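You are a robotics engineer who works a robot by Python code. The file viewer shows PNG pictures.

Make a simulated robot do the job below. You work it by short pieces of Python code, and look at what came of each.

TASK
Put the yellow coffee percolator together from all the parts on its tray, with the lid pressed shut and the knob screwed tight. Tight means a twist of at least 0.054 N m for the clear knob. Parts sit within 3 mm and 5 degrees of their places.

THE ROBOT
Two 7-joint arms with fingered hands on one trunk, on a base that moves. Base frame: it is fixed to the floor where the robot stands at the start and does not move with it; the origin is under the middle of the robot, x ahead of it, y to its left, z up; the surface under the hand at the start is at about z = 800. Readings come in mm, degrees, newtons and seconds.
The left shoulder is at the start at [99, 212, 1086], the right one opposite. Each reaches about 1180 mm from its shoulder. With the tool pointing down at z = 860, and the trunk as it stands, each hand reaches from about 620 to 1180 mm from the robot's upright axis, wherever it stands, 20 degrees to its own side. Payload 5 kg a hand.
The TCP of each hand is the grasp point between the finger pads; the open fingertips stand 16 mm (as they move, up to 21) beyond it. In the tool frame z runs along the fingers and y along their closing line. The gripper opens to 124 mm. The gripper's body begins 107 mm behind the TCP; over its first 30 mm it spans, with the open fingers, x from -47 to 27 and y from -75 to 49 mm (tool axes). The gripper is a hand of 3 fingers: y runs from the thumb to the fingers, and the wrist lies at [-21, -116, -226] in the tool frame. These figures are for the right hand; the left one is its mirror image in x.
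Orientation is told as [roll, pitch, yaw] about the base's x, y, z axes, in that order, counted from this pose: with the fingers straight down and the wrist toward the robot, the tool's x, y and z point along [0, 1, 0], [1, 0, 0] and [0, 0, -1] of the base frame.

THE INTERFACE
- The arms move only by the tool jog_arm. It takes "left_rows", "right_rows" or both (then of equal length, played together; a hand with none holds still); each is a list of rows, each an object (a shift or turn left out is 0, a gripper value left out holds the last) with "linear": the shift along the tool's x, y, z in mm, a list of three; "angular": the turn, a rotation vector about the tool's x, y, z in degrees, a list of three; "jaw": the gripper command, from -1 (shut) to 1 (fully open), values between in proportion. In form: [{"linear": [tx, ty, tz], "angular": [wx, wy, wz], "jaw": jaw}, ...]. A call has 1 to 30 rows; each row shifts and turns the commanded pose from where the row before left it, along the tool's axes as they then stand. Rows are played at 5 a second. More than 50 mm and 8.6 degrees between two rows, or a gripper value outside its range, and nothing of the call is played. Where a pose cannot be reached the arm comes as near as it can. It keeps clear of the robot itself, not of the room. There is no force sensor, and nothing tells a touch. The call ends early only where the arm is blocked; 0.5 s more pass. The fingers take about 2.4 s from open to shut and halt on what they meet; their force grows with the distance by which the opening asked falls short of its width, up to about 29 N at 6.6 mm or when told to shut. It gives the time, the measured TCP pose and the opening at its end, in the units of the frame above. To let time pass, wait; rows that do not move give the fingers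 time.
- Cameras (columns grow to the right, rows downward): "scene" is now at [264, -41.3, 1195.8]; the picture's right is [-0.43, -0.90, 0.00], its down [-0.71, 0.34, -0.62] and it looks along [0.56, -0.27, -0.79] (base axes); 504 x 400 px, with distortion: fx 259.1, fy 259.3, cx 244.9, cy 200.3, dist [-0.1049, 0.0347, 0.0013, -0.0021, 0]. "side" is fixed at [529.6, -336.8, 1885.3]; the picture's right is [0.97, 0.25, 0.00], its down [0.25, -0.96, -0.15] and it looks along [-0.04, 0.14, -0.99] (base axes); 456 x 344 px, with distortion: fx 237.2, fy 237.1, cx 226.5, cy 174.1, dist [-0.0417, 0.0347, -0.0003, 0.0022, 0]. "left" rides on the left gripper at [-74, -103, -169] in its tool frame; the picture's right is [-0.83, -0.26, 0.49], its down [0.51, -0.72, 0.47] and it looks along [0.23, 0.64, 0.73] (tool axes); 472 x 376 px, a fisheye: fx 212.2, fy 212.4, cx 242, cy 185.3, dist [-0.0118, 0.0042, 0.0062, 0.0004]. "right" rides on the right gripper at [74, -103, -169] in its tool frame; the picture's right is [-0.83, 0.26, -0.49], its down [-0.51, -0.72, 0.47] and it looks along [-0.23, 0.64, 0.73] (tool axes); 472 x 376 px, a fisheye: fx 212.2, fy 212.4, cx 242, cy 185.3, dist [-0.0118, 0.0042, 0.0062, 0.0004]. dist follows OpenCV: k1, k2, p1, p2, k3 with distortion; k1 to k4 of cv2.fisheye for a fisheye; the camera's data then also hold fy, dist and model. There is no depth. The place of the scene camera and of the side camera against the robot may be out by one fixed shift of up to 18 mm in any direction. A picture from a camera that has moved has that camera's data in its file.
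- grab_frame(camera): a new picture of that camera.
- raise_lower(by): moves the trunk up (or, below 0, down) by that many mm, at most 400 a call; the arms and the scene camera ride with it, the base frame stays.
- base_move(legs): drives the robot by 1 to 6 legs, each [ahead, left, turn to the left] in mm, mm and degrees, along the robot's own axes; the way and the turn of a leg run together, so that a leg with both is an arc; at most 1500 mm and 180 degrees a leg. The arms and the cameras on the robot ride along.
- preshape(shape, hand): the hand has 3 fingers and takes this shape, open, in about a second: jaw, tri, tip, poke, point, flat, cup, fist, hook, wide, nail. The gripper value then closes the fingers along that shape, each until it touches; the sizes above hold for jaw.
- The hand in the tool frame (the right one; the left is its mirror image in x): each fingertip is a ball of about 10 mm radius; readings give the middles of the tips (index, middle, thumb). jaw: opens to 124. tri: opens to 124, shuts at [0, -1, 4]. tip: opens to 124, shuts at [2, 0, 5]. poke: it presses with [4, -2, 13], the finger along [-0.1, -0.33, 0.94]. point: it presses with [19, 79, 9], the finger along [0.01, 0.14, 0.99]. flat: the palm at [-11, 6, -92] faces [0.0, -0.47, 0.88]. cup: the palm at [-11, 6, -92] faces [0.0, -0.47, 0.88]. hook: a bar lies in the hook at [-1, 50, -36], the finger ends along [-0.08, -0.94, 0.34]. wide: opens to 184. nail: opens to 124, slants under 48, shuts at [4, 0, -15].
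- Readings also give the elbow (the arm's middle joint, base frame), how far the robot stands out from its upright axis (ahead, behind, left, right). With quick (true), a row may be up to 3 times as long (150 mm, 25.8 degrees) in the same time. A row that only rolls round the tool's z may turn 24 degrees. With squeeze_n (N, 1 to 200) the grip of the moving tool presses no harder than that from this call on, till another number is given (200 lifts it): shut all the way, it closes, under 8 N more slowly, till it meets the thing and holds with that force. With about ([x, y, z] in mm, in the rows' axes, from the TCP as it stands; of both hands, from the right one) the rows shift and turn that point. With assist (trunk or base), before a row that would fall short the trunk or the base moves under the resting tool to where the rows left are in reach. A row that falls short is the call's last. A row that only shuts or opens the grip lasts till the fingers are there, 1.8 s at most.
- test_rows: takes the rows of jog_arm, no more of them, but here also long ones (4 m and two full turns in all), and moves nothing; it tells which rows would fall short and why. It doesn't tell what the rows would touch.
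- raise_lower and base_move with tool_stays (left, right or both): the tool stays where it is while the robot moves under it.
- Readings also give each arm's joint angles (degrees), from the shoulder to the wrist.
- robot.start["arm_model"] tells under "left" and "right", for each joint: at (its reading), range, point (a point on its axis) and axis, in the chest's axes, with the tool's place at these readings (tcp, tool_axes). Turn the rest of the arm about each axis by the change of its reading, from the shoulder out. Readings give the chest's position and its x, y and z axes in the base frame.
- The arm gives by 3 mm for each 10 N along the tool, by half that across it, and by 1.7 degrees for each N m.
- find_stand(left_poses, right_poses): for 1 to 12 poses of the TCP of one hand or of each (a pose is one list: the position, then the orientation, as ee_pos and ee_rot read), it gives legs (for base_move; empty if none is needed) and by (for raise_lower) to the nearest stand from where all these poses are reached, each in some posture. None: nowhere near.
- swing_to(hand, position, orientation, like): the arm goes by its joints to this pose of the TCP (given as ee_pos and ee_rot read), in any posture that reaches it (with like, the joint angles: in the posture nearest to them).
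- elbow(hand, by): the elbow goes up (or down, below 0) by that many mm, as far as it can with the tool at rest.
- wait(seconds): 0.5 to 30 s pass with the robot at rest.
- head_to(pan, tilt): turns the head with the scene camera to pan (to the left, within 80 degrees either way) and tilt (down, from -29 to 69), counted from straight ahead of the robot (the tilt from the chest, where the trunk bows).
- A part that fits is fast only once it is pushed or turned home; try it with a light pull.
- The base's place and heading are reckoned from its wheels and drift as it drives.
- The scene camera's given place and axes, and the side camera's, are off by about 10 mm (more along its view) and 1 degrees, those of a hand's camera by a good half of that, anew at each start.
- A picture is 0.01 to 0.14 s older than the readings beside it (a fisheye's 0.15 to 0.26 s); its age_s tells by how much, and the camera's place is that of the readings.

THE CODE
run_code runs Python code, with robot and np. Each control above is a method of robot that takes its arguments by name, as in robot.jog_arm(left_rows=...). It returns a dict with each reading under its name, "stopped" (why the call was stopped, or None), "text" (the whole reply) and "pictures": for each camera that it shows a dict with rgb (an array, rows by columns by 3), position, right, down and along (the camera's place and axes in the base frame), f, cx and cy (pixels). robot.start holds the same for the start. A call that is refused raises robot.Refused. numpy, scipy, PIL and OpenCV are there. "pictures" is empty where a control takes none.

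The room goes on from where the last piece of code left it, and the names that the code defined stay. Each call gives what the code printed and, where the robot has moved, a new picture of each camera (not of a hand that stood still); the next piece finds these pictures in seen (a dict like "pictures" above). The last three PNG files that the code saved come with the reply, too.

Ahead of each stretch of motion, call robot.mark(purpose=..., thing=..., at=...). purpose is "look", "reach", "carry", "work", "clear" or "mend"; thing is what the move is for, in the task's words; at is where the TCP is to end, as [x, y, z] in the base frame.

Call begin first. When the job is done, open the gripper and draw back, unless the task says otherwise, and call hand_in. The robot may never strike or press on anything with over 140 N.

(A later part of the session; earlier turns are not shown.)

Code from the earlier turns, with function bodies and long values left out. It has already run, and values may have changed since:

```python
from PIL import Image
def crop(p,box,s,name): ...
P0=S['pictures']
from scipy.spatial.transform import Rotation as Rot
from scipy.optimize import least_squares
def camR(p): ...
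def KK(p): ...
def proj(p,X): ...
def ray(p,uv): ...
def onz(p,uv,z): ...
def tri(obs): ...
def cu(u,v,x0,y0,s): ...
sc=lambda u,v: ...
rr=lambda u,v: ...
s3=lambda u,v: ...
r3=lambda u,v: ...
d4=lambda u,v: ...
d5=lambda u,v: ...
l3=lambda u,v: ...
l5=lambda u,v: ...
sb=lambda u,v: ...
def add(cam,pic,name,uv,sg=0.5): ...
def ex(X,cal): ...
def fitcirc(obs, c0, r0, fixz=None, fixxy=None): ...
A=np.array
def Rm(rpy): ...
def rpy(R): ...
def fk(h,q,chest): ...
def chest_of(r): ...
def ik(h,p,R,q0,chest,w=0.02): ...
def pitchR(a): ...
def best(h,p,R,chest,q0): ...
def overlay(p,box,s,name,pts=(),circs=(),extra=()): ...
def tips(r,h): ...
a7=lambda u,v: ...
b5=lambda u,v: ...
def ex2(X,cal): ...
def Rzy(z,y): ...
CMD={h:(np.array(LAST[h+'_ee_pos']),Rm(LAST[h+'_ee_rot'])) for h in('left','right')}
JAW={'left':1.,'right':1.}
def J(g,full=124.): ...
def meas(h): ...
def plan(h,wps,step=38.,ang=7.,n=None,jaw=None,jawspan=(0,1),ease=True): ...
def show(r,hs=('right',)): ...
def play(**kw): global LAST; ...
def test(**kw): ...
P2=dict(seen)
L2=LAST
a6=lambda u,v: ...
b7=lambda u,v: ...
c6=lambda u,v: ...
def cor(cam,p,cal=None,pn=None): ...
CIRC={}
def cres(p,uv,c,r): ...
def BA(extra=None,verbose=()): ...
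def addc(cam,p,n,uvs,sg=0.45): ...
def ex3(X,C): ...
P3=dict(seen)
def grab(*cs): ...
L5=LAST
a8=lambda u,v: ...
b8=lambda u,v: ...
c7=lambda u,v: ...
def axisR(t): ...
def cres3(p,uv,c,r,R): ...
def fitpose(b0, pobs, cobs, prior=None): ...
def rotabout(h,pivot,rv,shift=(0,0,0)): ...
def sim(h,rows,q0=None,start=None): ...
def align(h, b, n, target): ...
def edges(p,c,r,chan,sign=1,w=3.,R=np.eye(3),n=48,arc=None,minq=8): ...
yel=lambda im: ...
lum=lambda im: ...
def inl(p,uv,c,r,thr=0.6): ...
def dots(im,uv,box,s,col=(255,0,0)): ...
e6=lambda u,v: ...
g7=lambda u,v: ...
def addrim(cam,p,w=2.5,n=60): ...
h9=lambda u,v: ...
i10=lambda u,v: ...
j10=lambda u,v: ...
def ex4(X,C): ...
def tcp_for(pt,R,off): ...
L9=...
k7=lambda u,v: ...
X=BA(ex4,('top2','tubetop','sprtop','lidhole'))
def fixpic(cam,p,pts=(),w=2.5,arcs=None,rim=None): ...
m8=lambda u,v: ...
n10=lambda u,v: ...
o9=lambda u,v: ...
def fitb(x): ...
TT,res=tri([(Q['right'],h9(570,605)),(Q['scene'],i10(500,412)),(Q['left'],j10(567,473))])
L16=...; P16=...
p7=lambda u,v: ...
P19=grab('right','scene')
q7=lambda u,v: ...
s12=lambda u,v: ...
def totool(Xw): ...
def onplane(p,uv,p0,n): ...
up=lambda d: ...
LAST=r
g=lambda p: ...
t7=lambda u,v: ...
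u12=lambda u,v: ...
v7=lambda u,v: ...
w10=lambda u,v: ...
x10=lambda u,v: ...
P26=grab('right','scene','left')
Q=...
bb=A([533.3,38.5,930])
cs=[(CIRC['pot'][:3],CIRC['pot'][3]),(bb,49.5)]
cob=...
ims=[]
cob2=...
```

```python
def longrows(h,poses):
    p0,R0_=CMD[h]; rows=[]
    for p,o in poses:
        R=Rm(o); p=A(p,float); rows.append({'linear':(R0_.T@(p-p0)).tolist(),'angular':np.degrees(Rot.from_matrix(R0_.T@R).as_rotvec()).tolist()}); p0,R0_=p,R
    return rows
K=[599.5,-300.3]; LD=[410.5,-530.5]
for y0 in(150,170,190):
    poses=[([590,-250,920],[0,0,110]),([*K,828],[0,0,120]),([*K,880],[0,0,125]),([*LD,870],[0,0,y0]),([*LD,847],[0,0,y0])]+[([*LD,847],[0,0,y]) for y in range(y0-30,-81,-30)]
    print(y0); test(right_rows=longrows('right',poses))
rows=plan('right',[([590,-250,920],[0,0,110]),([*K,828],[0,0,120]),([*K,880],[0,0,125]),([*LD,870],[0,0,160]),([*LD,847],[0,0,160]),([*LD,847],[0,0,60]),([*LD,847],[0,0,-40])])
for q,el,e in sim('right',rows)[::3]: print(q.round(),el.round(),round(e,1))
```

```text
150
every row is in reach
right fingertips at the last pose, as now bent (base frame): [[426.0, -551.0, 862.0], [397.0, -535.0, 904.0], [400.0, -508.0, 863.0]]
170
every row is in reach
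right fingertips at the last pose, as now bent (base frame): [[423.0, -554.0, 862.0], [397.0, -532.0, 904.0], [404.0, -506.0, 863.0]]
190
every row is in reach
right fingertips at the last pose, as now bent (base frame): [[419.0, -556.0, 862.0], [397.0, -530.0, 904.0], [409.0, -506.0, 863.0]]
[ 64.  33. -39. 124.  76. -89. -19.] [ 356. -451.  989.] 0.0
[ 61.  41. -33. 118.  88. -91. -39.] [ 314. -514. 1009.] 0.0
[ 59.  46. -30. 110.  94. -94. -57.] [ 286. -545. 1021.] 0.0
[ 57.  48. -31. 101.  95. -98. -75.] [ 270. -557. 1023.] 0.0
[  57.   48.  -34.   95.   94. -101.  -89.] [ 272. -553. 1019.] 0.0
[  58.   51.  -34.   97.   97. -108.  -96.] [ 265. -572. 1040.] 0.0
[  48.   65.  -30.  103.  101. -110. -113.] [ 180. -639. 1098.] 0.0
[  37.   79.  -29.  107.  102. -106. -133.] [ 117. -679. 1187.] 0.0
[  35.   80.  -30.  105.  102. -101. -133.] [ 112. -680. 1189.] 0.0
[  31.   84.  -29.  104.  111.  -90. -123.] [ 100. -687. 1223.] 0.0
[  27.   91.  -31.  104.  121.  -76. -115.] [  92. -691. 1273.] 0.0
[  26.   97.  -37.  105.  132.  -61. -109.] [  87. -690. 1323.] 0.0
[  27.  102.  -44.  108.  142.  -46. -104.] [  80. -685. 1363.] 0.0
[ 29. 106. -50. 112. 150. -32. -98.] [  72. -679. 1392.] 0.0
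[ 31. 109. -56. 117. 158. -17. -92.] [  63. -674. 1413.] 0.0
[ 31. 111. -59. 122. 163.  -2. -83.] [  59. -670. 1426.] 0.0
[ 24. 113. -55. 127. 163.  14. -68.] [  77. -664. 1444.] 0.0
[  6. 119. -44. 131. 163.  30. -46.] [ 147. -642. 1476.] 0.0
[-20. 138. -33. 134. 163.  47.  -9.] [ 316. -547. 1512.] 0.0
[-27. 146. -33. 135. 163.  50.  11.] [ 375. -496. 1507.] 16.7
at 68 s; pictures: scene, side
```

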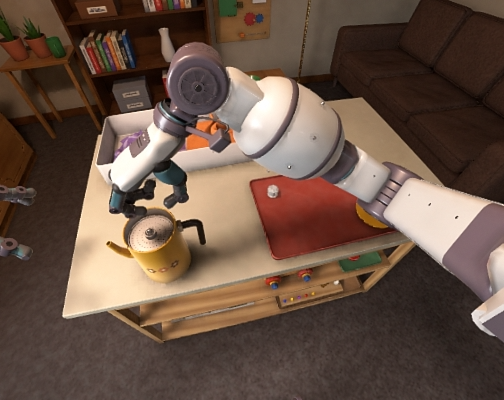

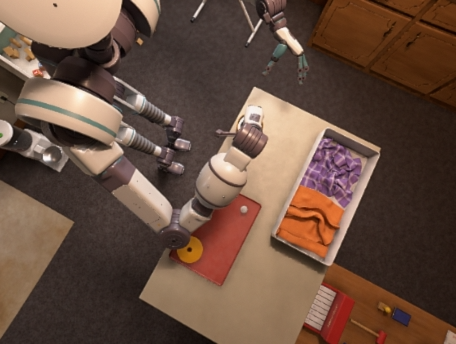

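```python
robot.mark(purpose="reach",thing="clear knob",at=[599,-300,828])
r=robot.preshape(shape='tri',hand='right'); LAST=r; JAW['right']=1.; show(r)
t=A(r['right_fingertips']); print((t[0]+t[1])/2,t[2])
Rg=Rm([0,-1.5,120]); pg=tcp_for([599.5,-300.3,824],Rg,[-1.5,-0.5,4]); print(pg)
rows=plan('right',[([555,-120,995],[0,-1,98]),([594,-280,905],Rg),(pg+[0,0,28],Rg)],step=36,jaw=J(54),jawspan=(0,0.8))
print(len(rows)); t=test(right_rows=rows)
if 'every row' in t:
    play(right_rows=rows); print(tips(LAST,'right'))
    P27=grab('right','scene'); L27=LAST
    kc=[([599.5,-300.3,832],15),([599.5,-300.3,810],15.5)]
    overlay(cor('right',P27['right']),(185,180,295,300),9,'a.png',pts=list(tips(LAST,'right')),circs=kc)
    overlay(cor('scene',P27['scene']),(235,140,315,215),12,'b.png',pts=list(tips(LAST,'right')),circs=kc)
```

```text
t 69.3 stopped None
right [531.0, 8.4, 1002.7] [0.0, -1.3, 84.8] cmd [ 531.   10. 1003.] [ 0. -1. 85.] gap 112.9 [[11.4, 70.6, 3.5], [-12.8, 64.7, 4.4], [0.3, -69.3, 3.3]] q [64.3, 31.1, -40.0, 124.2, 73.7, -88.4, -15.6] elbow [360.7, -437.3, 986.5]
[-0.7  67.65  3.95] [  0.3 -69.3   3.3]
[ 598.   -300.71  828.01]
12
every row is in reach
right fingertips at the last pose, as now bent (base frame): [[552.0, -245.0, 854.0], [573.0, -233.0, 853.0], [634.0, -364.0, 852.0]]
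t 73.0 stopped None
right [597.9, -301.4, 855.1] [0.0, -1.4, 119.9] cmd [ 598.  -300.7  856. ] [  0.   -1.5 120. ] gap 53.5 [[12.0, 35.8, 4.9], [-12.4, 37.4, 4.9], [0.2, -37.3, 3.1]] q [57.6, 49.8, -35.7, 94.8, 97.0, -98.5, -87.7] elbow [269.2, -563.5, 1032.4]
[[ 569.6  -276.25  851.08]
 [ 589.95 -262.7   851.12]
 [ 616.28 -333.76  851.09]]
at 73 s; pictures: scene, right, side, a.png, b.png
```

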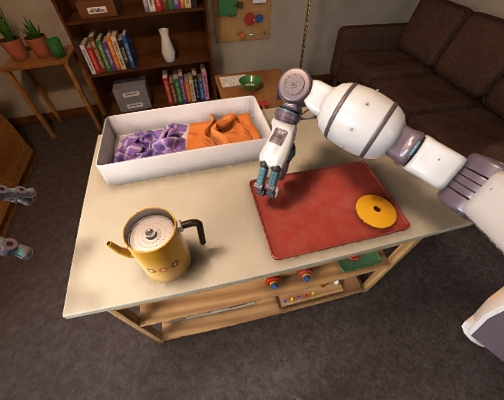

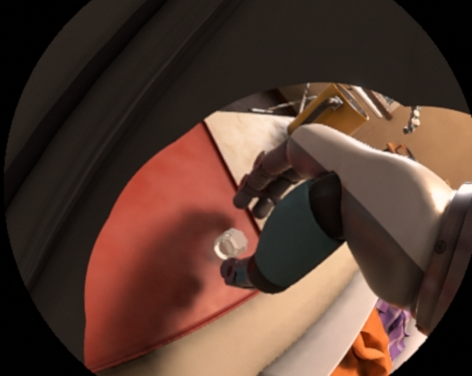

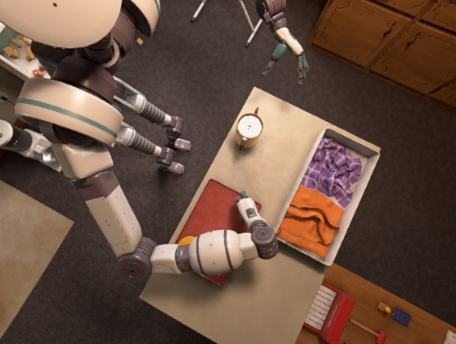

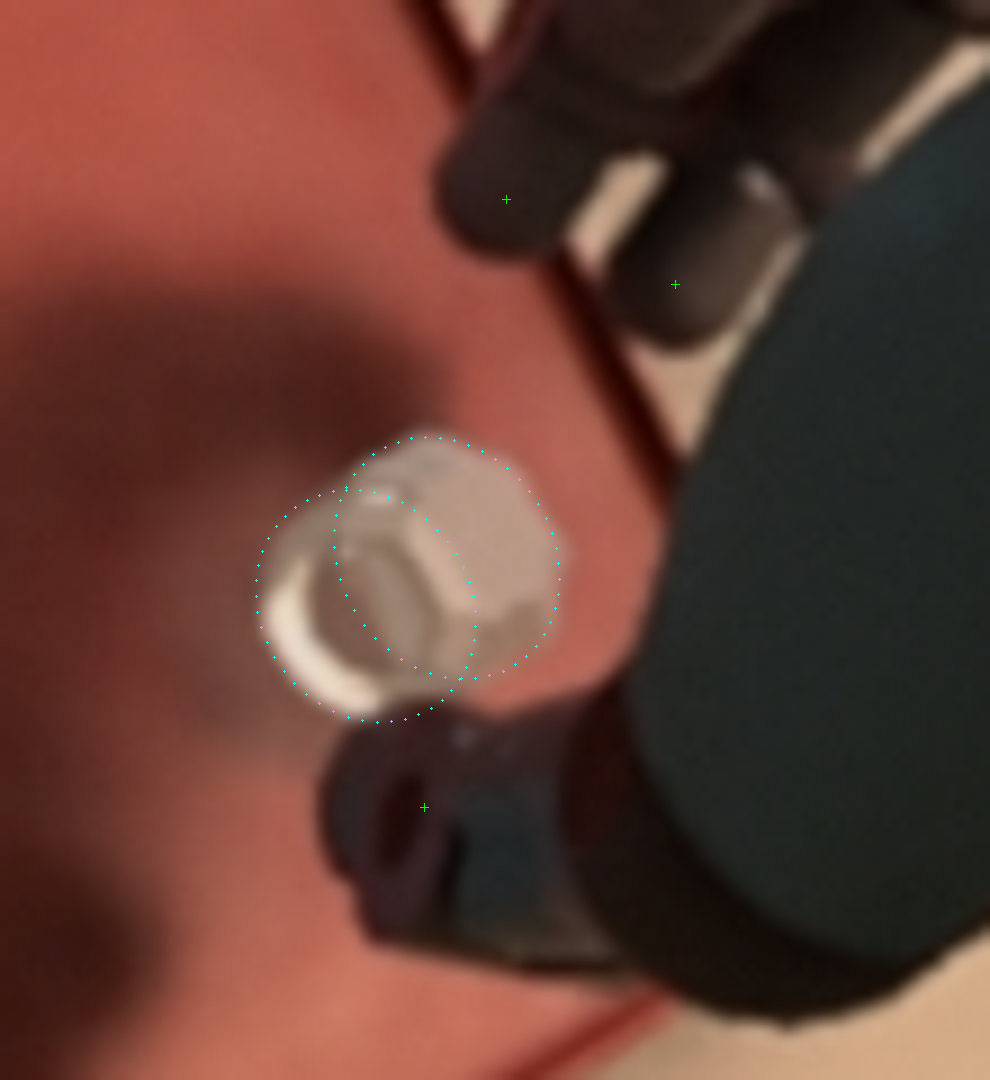

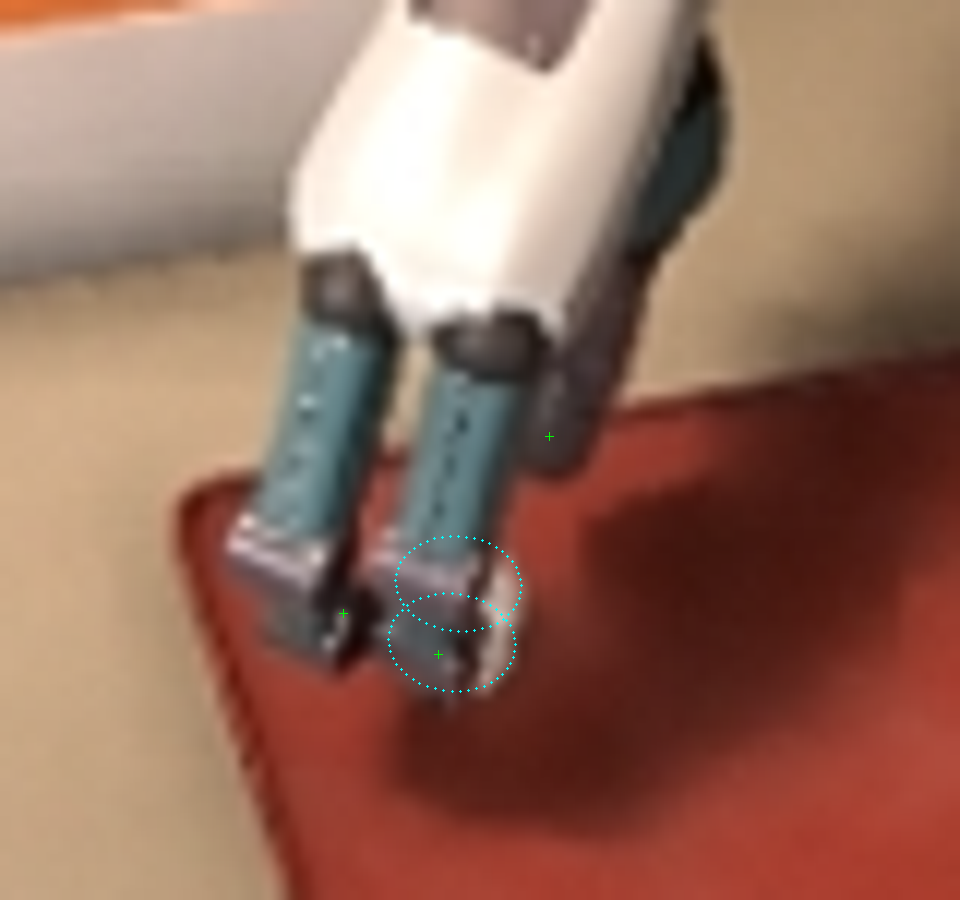

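```python
def camclear(q,ch=None):
    p,R,Jp=fk('right',q,ch or chest_of(LAST)); c=p+R@[74,-103,-169]
    w=Jp[5]; ax=w-Jp[4]; ax/=np.linalg.norm(ax); t=(c-w)@ax; return round(float(np.linalg.norm(c-w-t*ax))),round(float(t))
for L in(L2,L5,L9,L16,L27): print(L['right_joint angles'],camclear(A(L['right_joint angles'])))
for q6 in(-60,-80,-90,-100,-110):
    print(q6,[(q7,camclear(A([57,50,-35,95,97,q6,q7]))) for q7 in(-30,-60,-90,-120,-150,-170)])
overlay(cor('scene',P27['scene']),(260,55,440,175),6,'a.png',pts=[P27['right']['position']])
overlay(cor('side',seen['side']),(170,180,300,300),8,'b.png',pts=[P27['right']['position']])
```

```text
[23.7, 58.4, 23.8, 101.2, 92.7, -96.2, -53.2] (57, -96)
[76.9, 23.9, -38.1, 122.5, 79.3, -97.9, -5.9] (104, -40)
[1.5, 58.1, 13.6, 121.4, 92.1, -74.1, -58.2] (82, -76)
[30.6, 61.3, -11.7, 103.2, 96.6, -72.9, -62.3] (82, -76)
[57.6, 49.8, -35.7, 94.8, 97.0, -98.5, -87.7] (43, -103)
-60 [(-30, (107, -33)), (-60, (97, -55)), (-90, (96, -56)), (-120, (106, -35)), (-150, (112, 3)), (-170, (107, 32))]
-80 [(-30, (95, -58)), (-60, (74, -84)), (-90, (73, -85)), (-120, (94, -60)), (-150, (110, -17)), (-170, (110, 16))]
-90 [(-30, (88, -68)), (-60, (59, -94)), (-90, (58, -95)), (-120, (86, -71)), (-150, (108, -27)), (-170, (111, 7))]
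-100 [(-30, (81, -76)), (-60, (45, -102)), (-90, (43, -103)), (-120, (79, -79)), (-150, (106, -36)), (-170, (112, -2))]
-110 [(-30, (75, -82)), (-60, (32, -107)), (-90, (29, -108)), (-120, (73, -84)), (-150, (103, -43)), (-170, (111, -12))]
at 73 s; pictures: a.png, b.png
```

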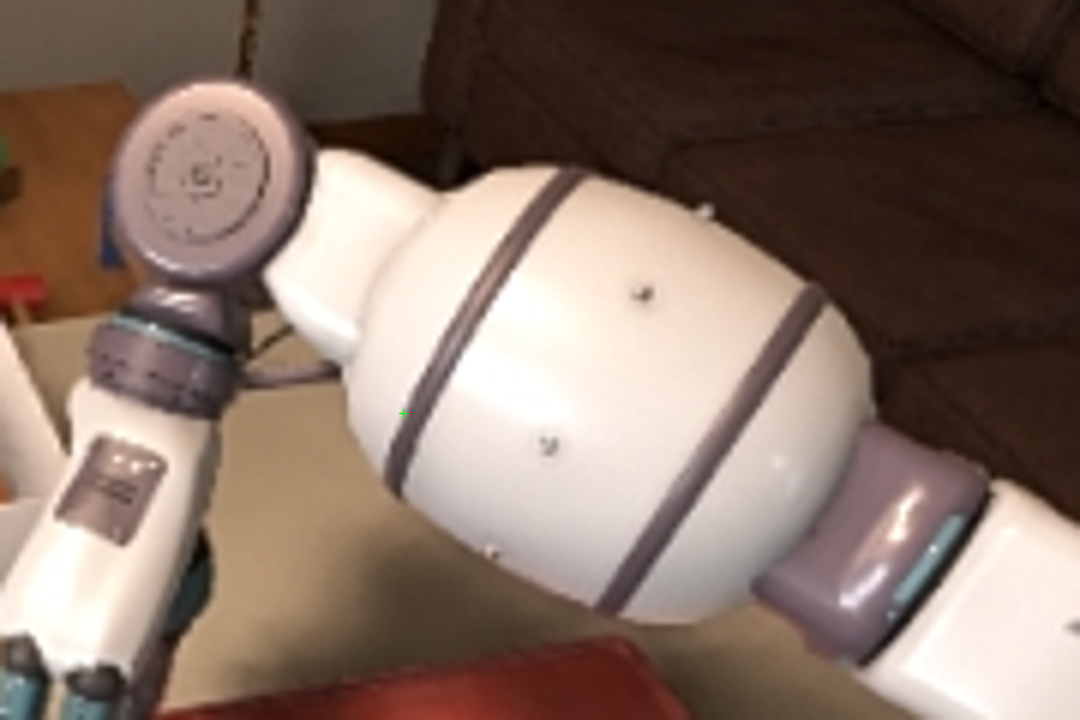

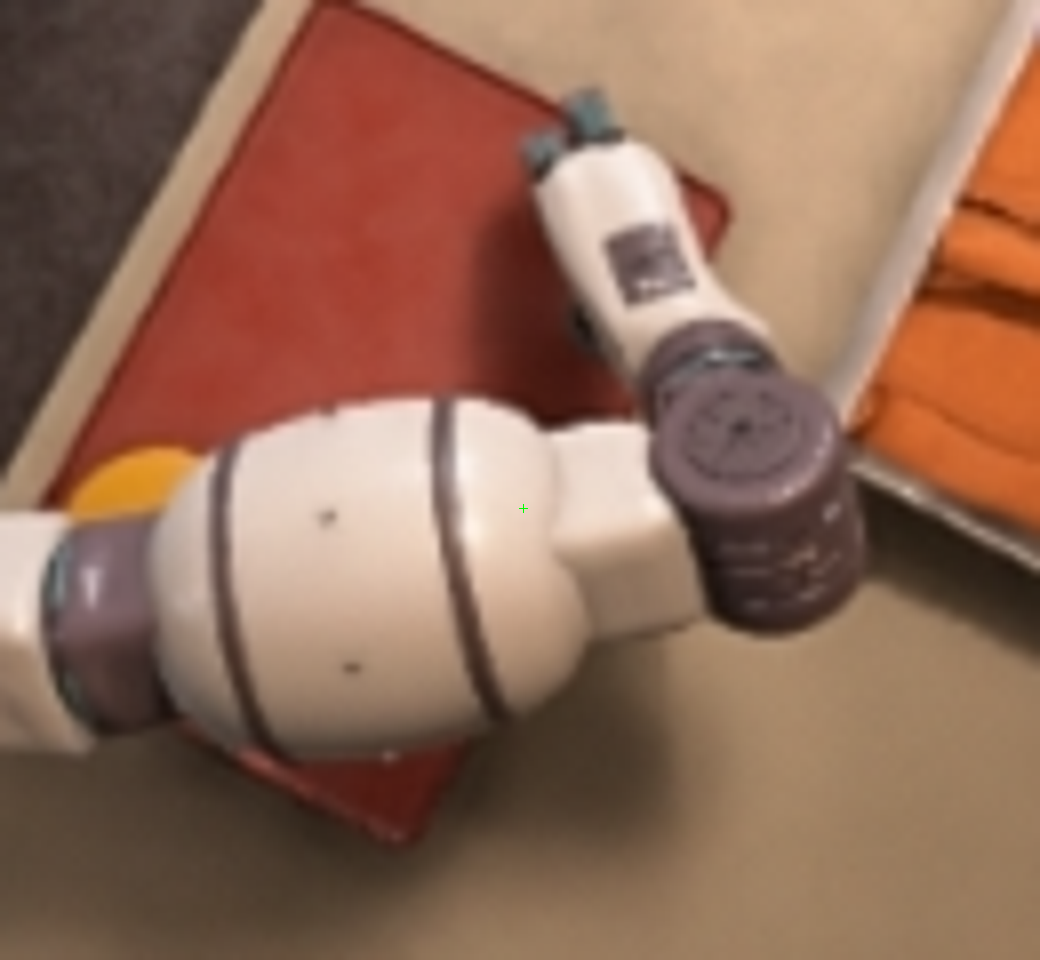

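```python
Rg=Rm([0,-1.5,88]); pg=tcp_for([599.7,-300.2,823.5],Rg,[0,0.8,4.3])+[0,0.7,0]; print(pg)
rows=plan('right',[(pg,Rg)],n=6,jaw=J(46))
print([camclear(q) for q,el,e in sim('right',rows)])
robot.mark(purpose="reach",thing="clear knob",at=pg.round(1).tolist())
play(right_rows=rows+[{'jaw':-1}],squeeze_n=18); print(tips(LAST,'right'),camclear(A(LAST['right_joint angles'])))
P28=grab('right','scene'); L28=LAST
overlay(cor('right',P28['right']),(185,180,295,300),9,'a.png',pts=list(tips(LAST,'right')),circs=kc)
overlay(cor('scene',P28['scene']),(235,140,315,215),12,'b.png',pts=list(tips(LAST,'right')),circs=kc)
```

```text
[ 599.67 -300.41  827.78]
[(45, -102), (50, -100), (58, -96), (66, -90), (72, -85), (75, -82)]
t 76.3 stopped None
right [599.2, -301.9, 827.4] [0.0, -1.4, 87.9] cmd [ 599.7 -300.4  827.8] [ 0.  -1.5 88. ] gap 19.3 [[12.0, 17.7, 4.4], [-11.5, 19.6, 5.4], [-0.9, -20.2, 2.8]] q [47.1, 54.5, -29.8, 101.2, 92.4, -77.0, -64.1] elbow [209.6, -590.2, 1028.6]
[[ 587.86 -283.67  823.43]
 [ 611.42 -282.61  822.48]
 [ 599.36 -322.05  824.11]] (76, -82)
at 76 s; pictures: scene, right, side, a.png, b.png
```

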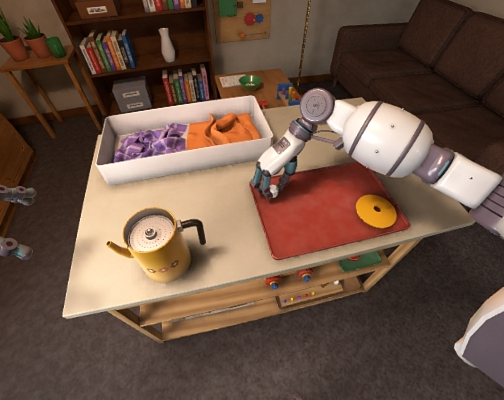

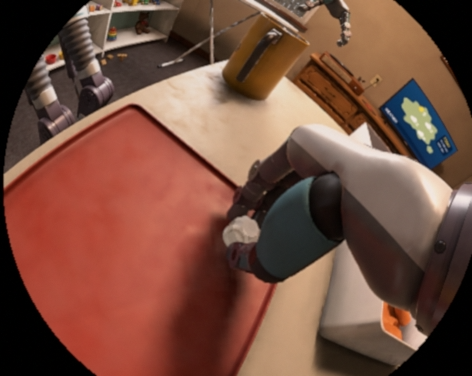

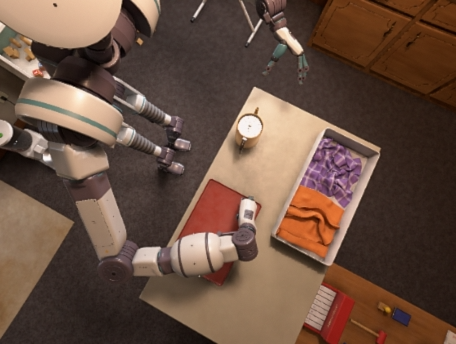

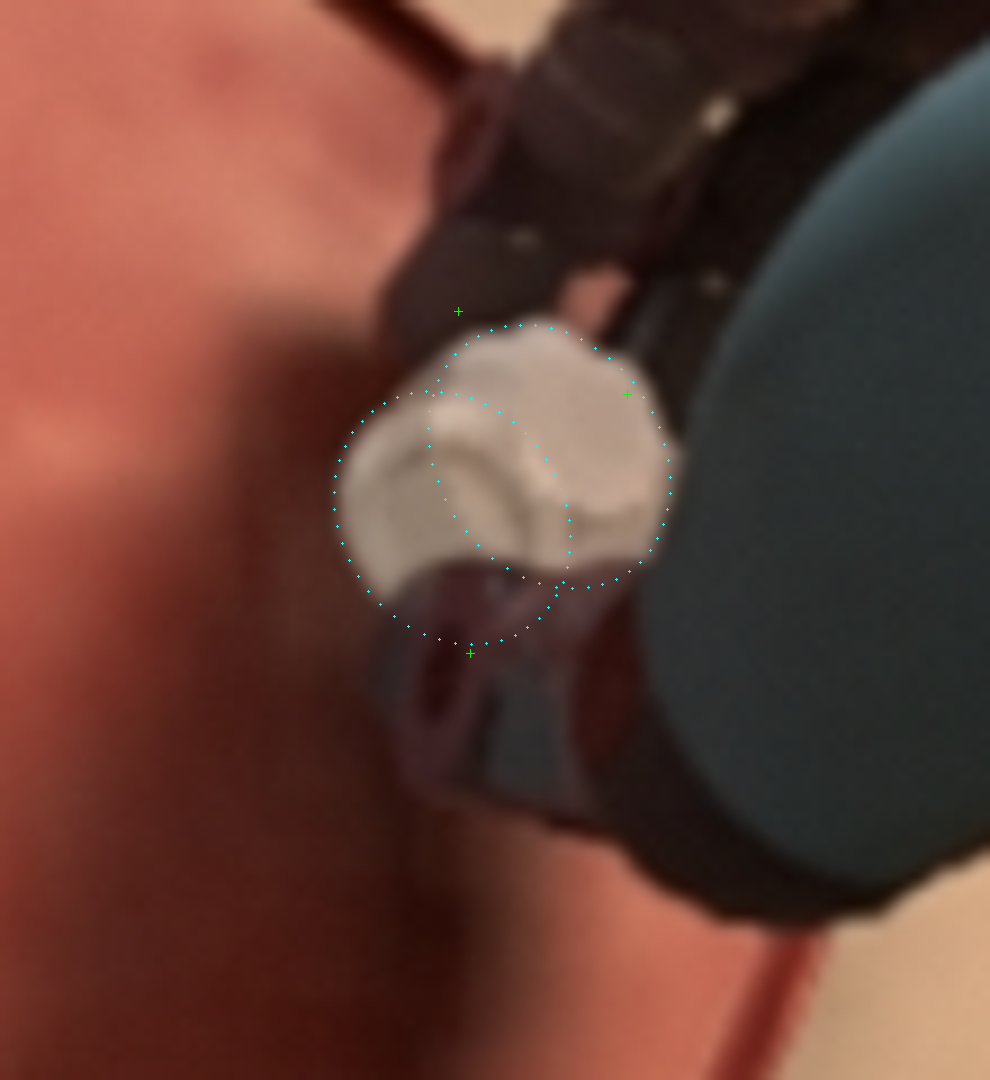

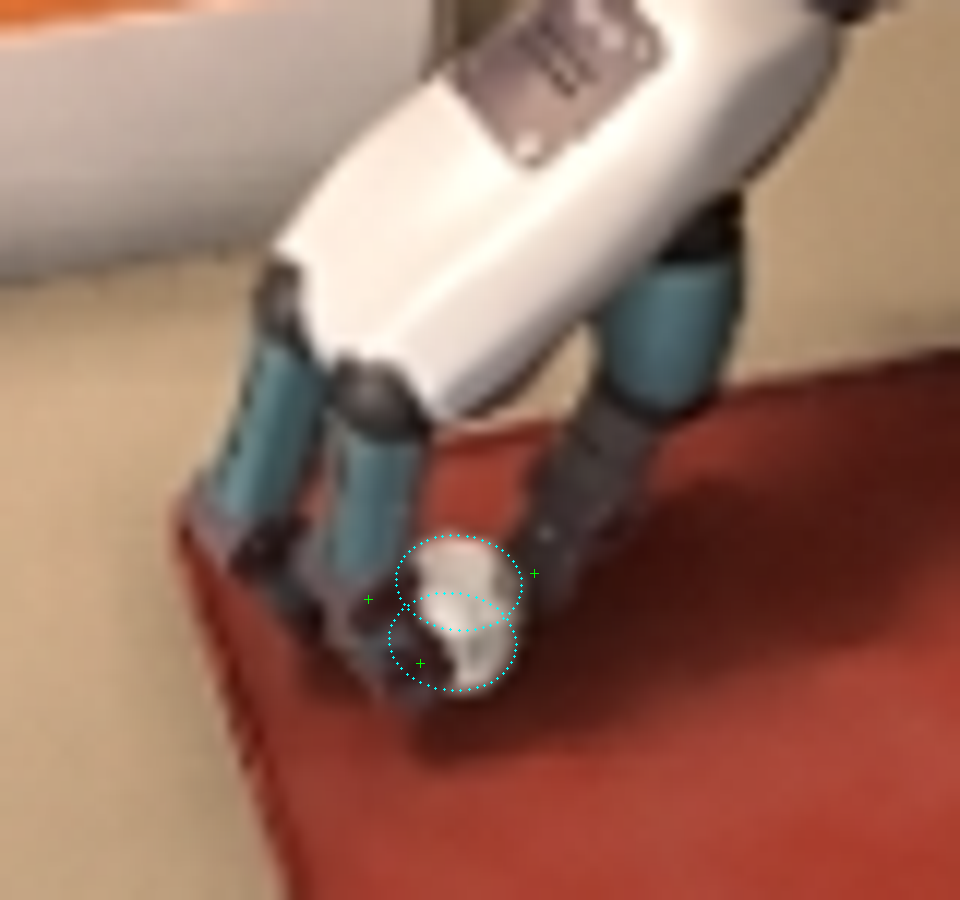

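```python
pT,RT=meas('right'); kT=RT.T@(A([599.5,-300.3,804.5])-pT); nT=RT.T@[0,0,1]; print(kT,nT)
for y0 in(100,115,130,160):
    Rp=Rm([0,-1.5,y0]); pp=tcp_for([*LD,835],Rp,kT)
    rows=plan('right',[(CMD['right'][0]+[-8,-8,30],[0,-1.5,85]),([450,-490,872],[0,-1.5,min(y0,95)]),(pp,Rp)],step=34)
    s_=sim('right',rows); print(y0,[camclear(q)[0] for q,el,e in s_],s_[-1][0].round(),s_[-1][1].round())
```

```text
[-0.24  1.05 22.93] [ 0.    0.02 -1.  ]
100 [77, 78, 77, 76, 77, 79, 84, 94, 100, 102, 103] [  18.   99.  -30.  104.  136.  -61. -113.] [  97. -687. 1341.]
115 [77, 78, 77, 77, 77, 79, 83, 91, 97, 96, 95, 95, 95] [  15.   92.  -20.  103.  125.  -75. -116.] [  95. -690. 1289.]
130 [77, 78, 77, 77, 78, 80, 86, 94, 96, 94, 92, 89, 88, 87, 86] [  21.   84.  -18.  103.  114.  -90. -120.] [  93. -686. 1223.]
160 [77, 78, 77, 77, 78, 82, 90, 96, 95, 90, 86, 83, 82, 82, 84, 86, 89, 91, 92] [  33.   76.  -24.  105.   98. -110. -137.] [ 115. -672. 1163.]
at 76 s; pictures: none, as the robot has not moved
```

```python
y0=160; Rp=Rm([0,-1.5,y0]); pp=tcp_for([*LD,834],Rp,kT); print(pp)
rows=plan('right',[(CMD['right'][0]+[-8,-8,30],[0,-1.5,85]),([460,-478,874],[0,-1.5,100]),(pp,Rp)],step=34,ang=7.5)
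print(len(rows)); t=test(right_rows=rows)
if 'every row' in t:
    robot.mark(purpose="carry",thing="clear knob",at=[410,-530,841])
    play(right_rows=rows); print(camclear(A(LAST['right_joint angles'])))
    P29=grab('right','scene'); L29=LAST
    pT,RT=meas('right'); kb=pT+RT@kT; print(kb)
    kc=[(kb+[0,0,27.5],15),(kb+[0,0,5.5],15.5),(CIRC['lid'][:3],57.7),([*LD,823.5],10)]
    overlay(cor('right',P29['right']),(155,180,295,310),8,'a.png',circs=kc)
    overlay(cor('scene',P29['scene']),(340,160,420,240),12,'b.png',circs=kc)
```

```text
[ 411.97 -531.29  856.9 ]
17
every row is in reach
right fingertips at the last pose, as now bent (base frame): [[391.0, -537.0, 852.0], [399.0, -514.0, 852.0], [431.0, -539.0, 853.0]]
t 80.2 stopped None
right [412.0, -532.4, 856.0] [0.0, -1.5, 159.9] cmd [ 412.  -531.3  856.9] [ -0.   -1.5 160. ] gap 19.3 [[12.0, 17.7, 4.4], [-13.2, 18.9, 5.0], [-0.9, -20.2, 2.8]] q [33.7, 76.2, -25.4, 104.6, 98.4, -109.4, -137.3] elbow [115.2, -673.9, 1164.1]
(93, -62)
[ 410.53 -531.61  833.1 ]
at 80 s; pictures: scene, right, side, a.png, b.png
```

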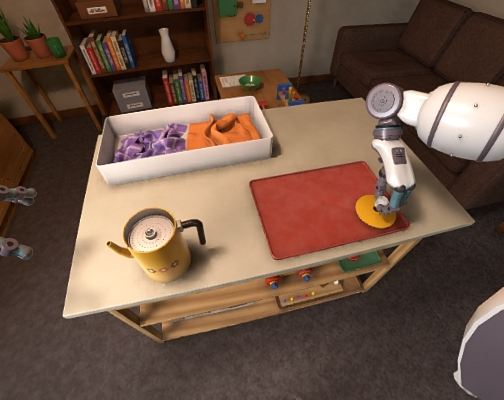

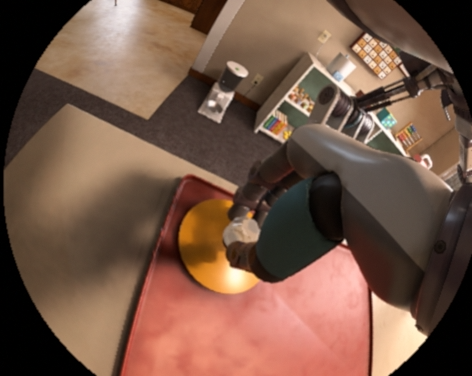

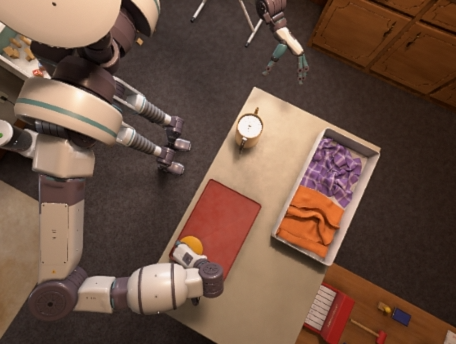

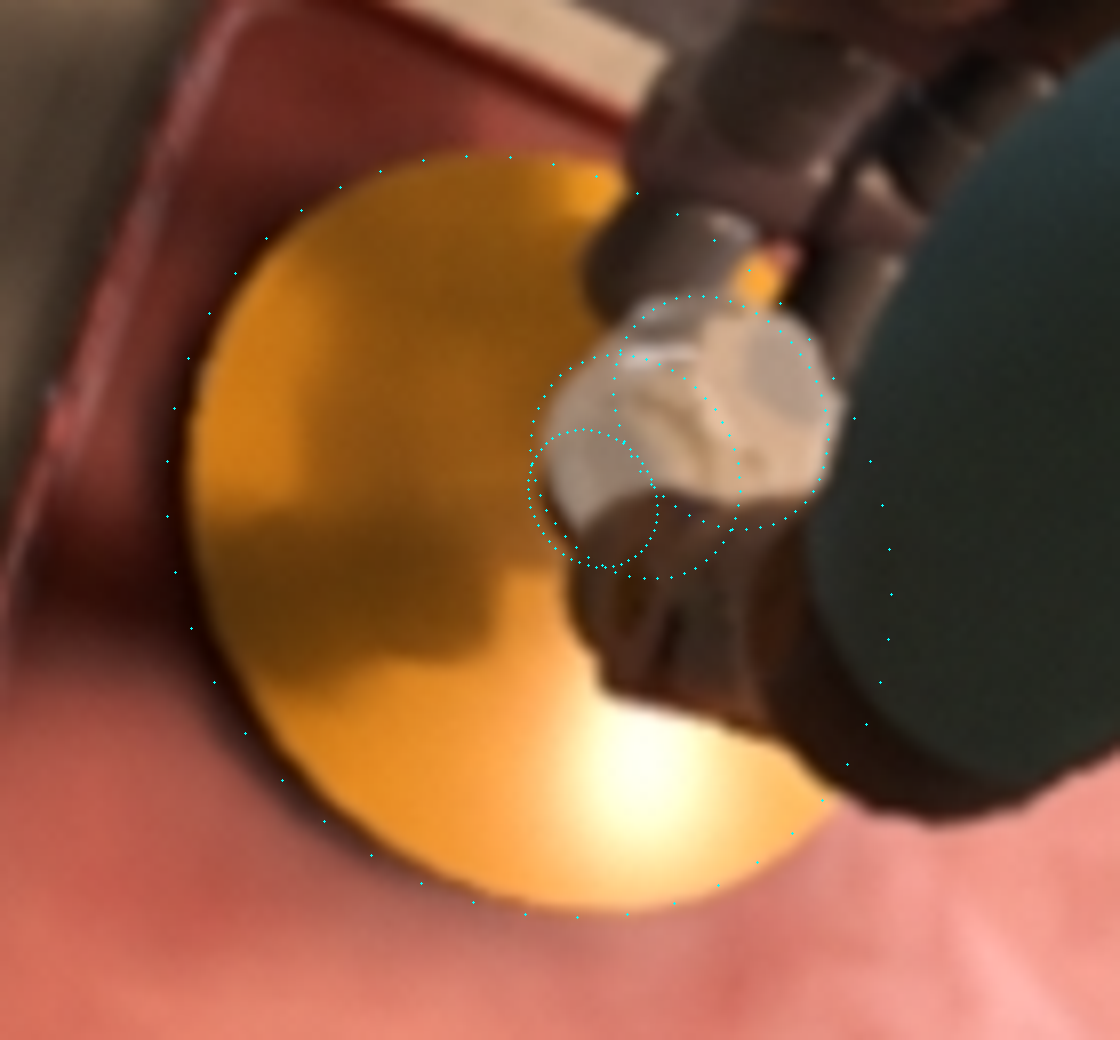

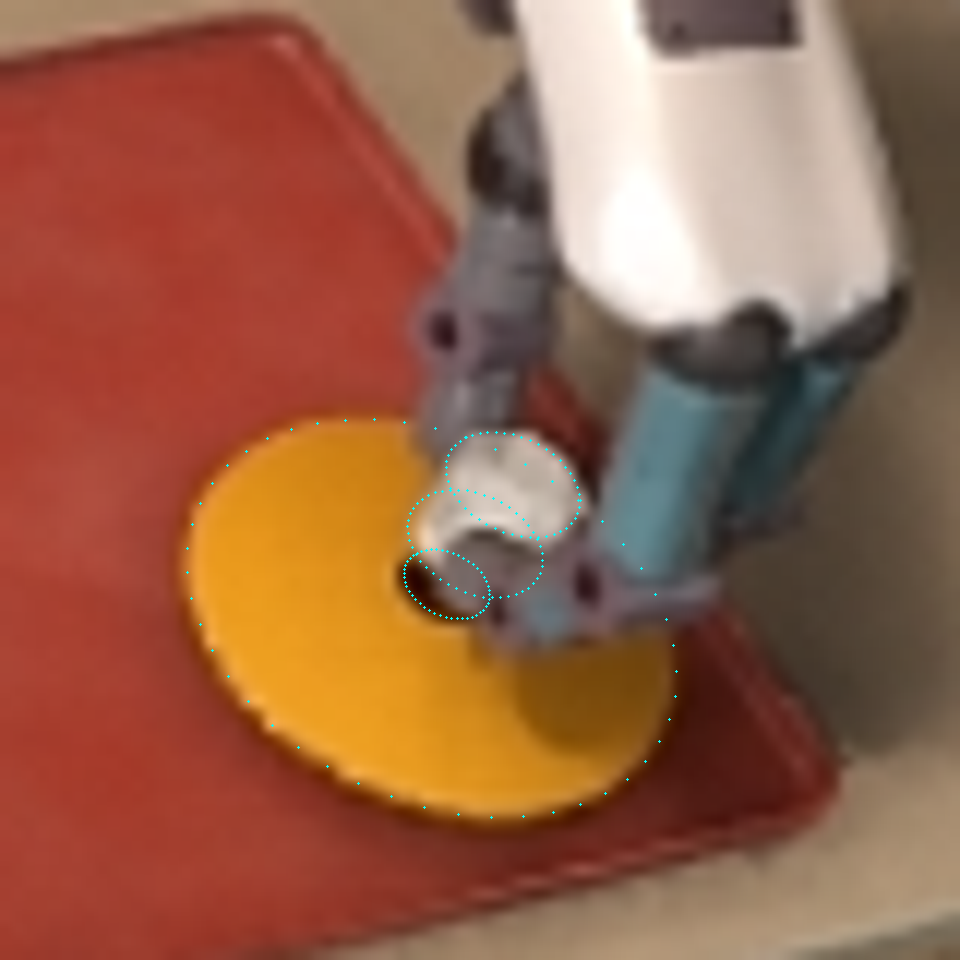

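```python
qr=cor('right',P29['right']); qs=cor('scene',P29['scene'])
y8=lambda u,v:cu(u,v,155,180,8); z12=lambda u,v:cu(u,v,340,160,12)
grn=lambda im: im[...,1]-im[...,2]
def lidfit(q,c0,r0=57.2,arcs=None,w=4,show_=None):
    uv=np.vstack([e for e in [edges(q,c0,r0,grn,-1,w=w,n=max(4,int((a[1]-a[0])/5)),arc=a,minq=4) for a in (arcs or [(0,355)])] if len(e)])
    s=least_squares(lambda x:cres(q,uv,np.r_[x[:2],c0[2]],x[2]),[c0[0],c0[1],r0],loss='cauchy',f_scale=.3)
    k=np.abs(s.fun)<0.7; print('lid',s.x,k.sum(),len(uv),np.sqrt(np.mean(s.fun[k]**2)).round(2)); return uv[k],s.x
uvr,x=lidfit(qr,[412,-530,814],arcs=[(-110,110)]); uvs,x=lidfit(qs,[410.5,-530.5,814],arcs=[(20,270)],w=2)
print(fitcirc([(qr,uvr),(qs,uvs)],[411,-530,814],57))
im=dots(overlay(qr,(155,180,295,310),8,None),uvr,(155,180,295,310),8); Image.fromarray(im).save('a.png')
fl=[y8(*t) for t in [(541,450),(549,410),(575,372),(600,350),(552,495),(575,528)]]; tp_=[y8(*t) for t in [(630,325),(665,298),(710,297),(780,305),(820,345),(843,405),(828,470)]]
sc_top=[z12(*t) for t in [(447,465),(470,437),(510,431),(555,452),(586,505)]]; sc_fl=[z12(*t) for t in [(415,535),(428,502),(425,560)]]
b,n=fitpose(kb,[],[(qr,fl,5.5,15.2),(qr,tp_,27.5,15.2),(qs,sc_top,27.5,15.2),(qs,sc_fl,5.5,15.2)],prior=lambda x,R:[x[3]/1.5,x[4]/1.5,(x[2]-833.5)/1.5])
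```

```text
lid [ 408.8  -527.33   58.46] 31 32 0.18
lid [ 410.21 -529.06   57.14] 44 44 0.09
(array([ 410. , -528.4,  815.3]), np.float64(57.4), 0.19)
base [ 409.74 -530.62  834.34] tilt rx,ry [0.44 0.11] sd [0.28 0.28 0.35 0.55 0.54] rms 0.49
at 80 s; pictures: a.png
```

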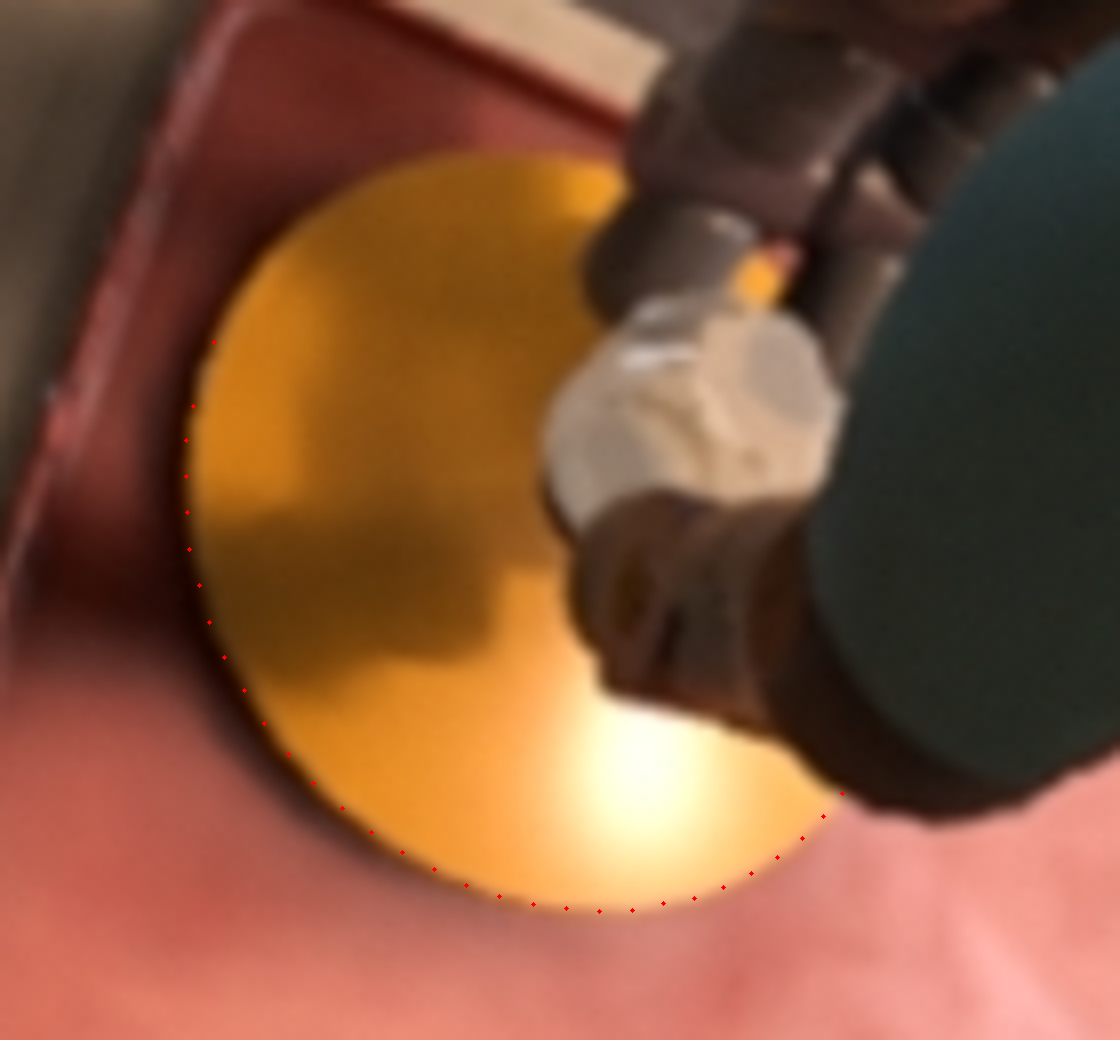

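```python
c=CMD['right'][0].copy(); Z0=c[2]
play(right_rows=plan('right',[(c+[0.3,2.1,-6],None),(c+[0.3,2.1,-12],None)],n=5))
P30=grab('right','scene'); L30=LAST
def relfit(P,arcs=[(-110,180)],c0=None):
    qr=cor('right',P['right']); uvr,x=lidfit(qr,c0 or [410,-528.4,815.3],r0=57.4,arcs=arcs); return qr,uvr
qr,uvr=relfit(P30)
pT,RT=meas('right'); kb=A([410,-528.4,834.3-12]); kc=[(kb+[0,0,27.5],15.2),(kb+[0,0,5.5],15.2),([410,-528.4,815.3],57.4)]
overlay(qr,(155,180,295,310),8,'a.png',circs=kc)
overlay(cor('scene',P30['scene']),(340,160,420,240),12,'b.png',circs=kc)
```

```text
t 81.5 stopped None
right [412.8, -529.2, 845.7] [0.1, -1.5, 159.9] cmd [ 412.3 -529.2  844.9] [ -0.   -1.5 160. ] gap 19.3 [[13.5, 17.9, 4.9], [-13.2, 18.9, 5.0], [-0.9, -20.2, 2.8]] q [36.4, 76.5, -29.6, 104.1, 98.5, -107.7, -137.5] elbow [120.1, -673.4, 1165.9]
lid [ 413.19 -531.22   56.95] 32 33 0.23
at 82 s; pictures: scene, right, side, a.png, b.png
```

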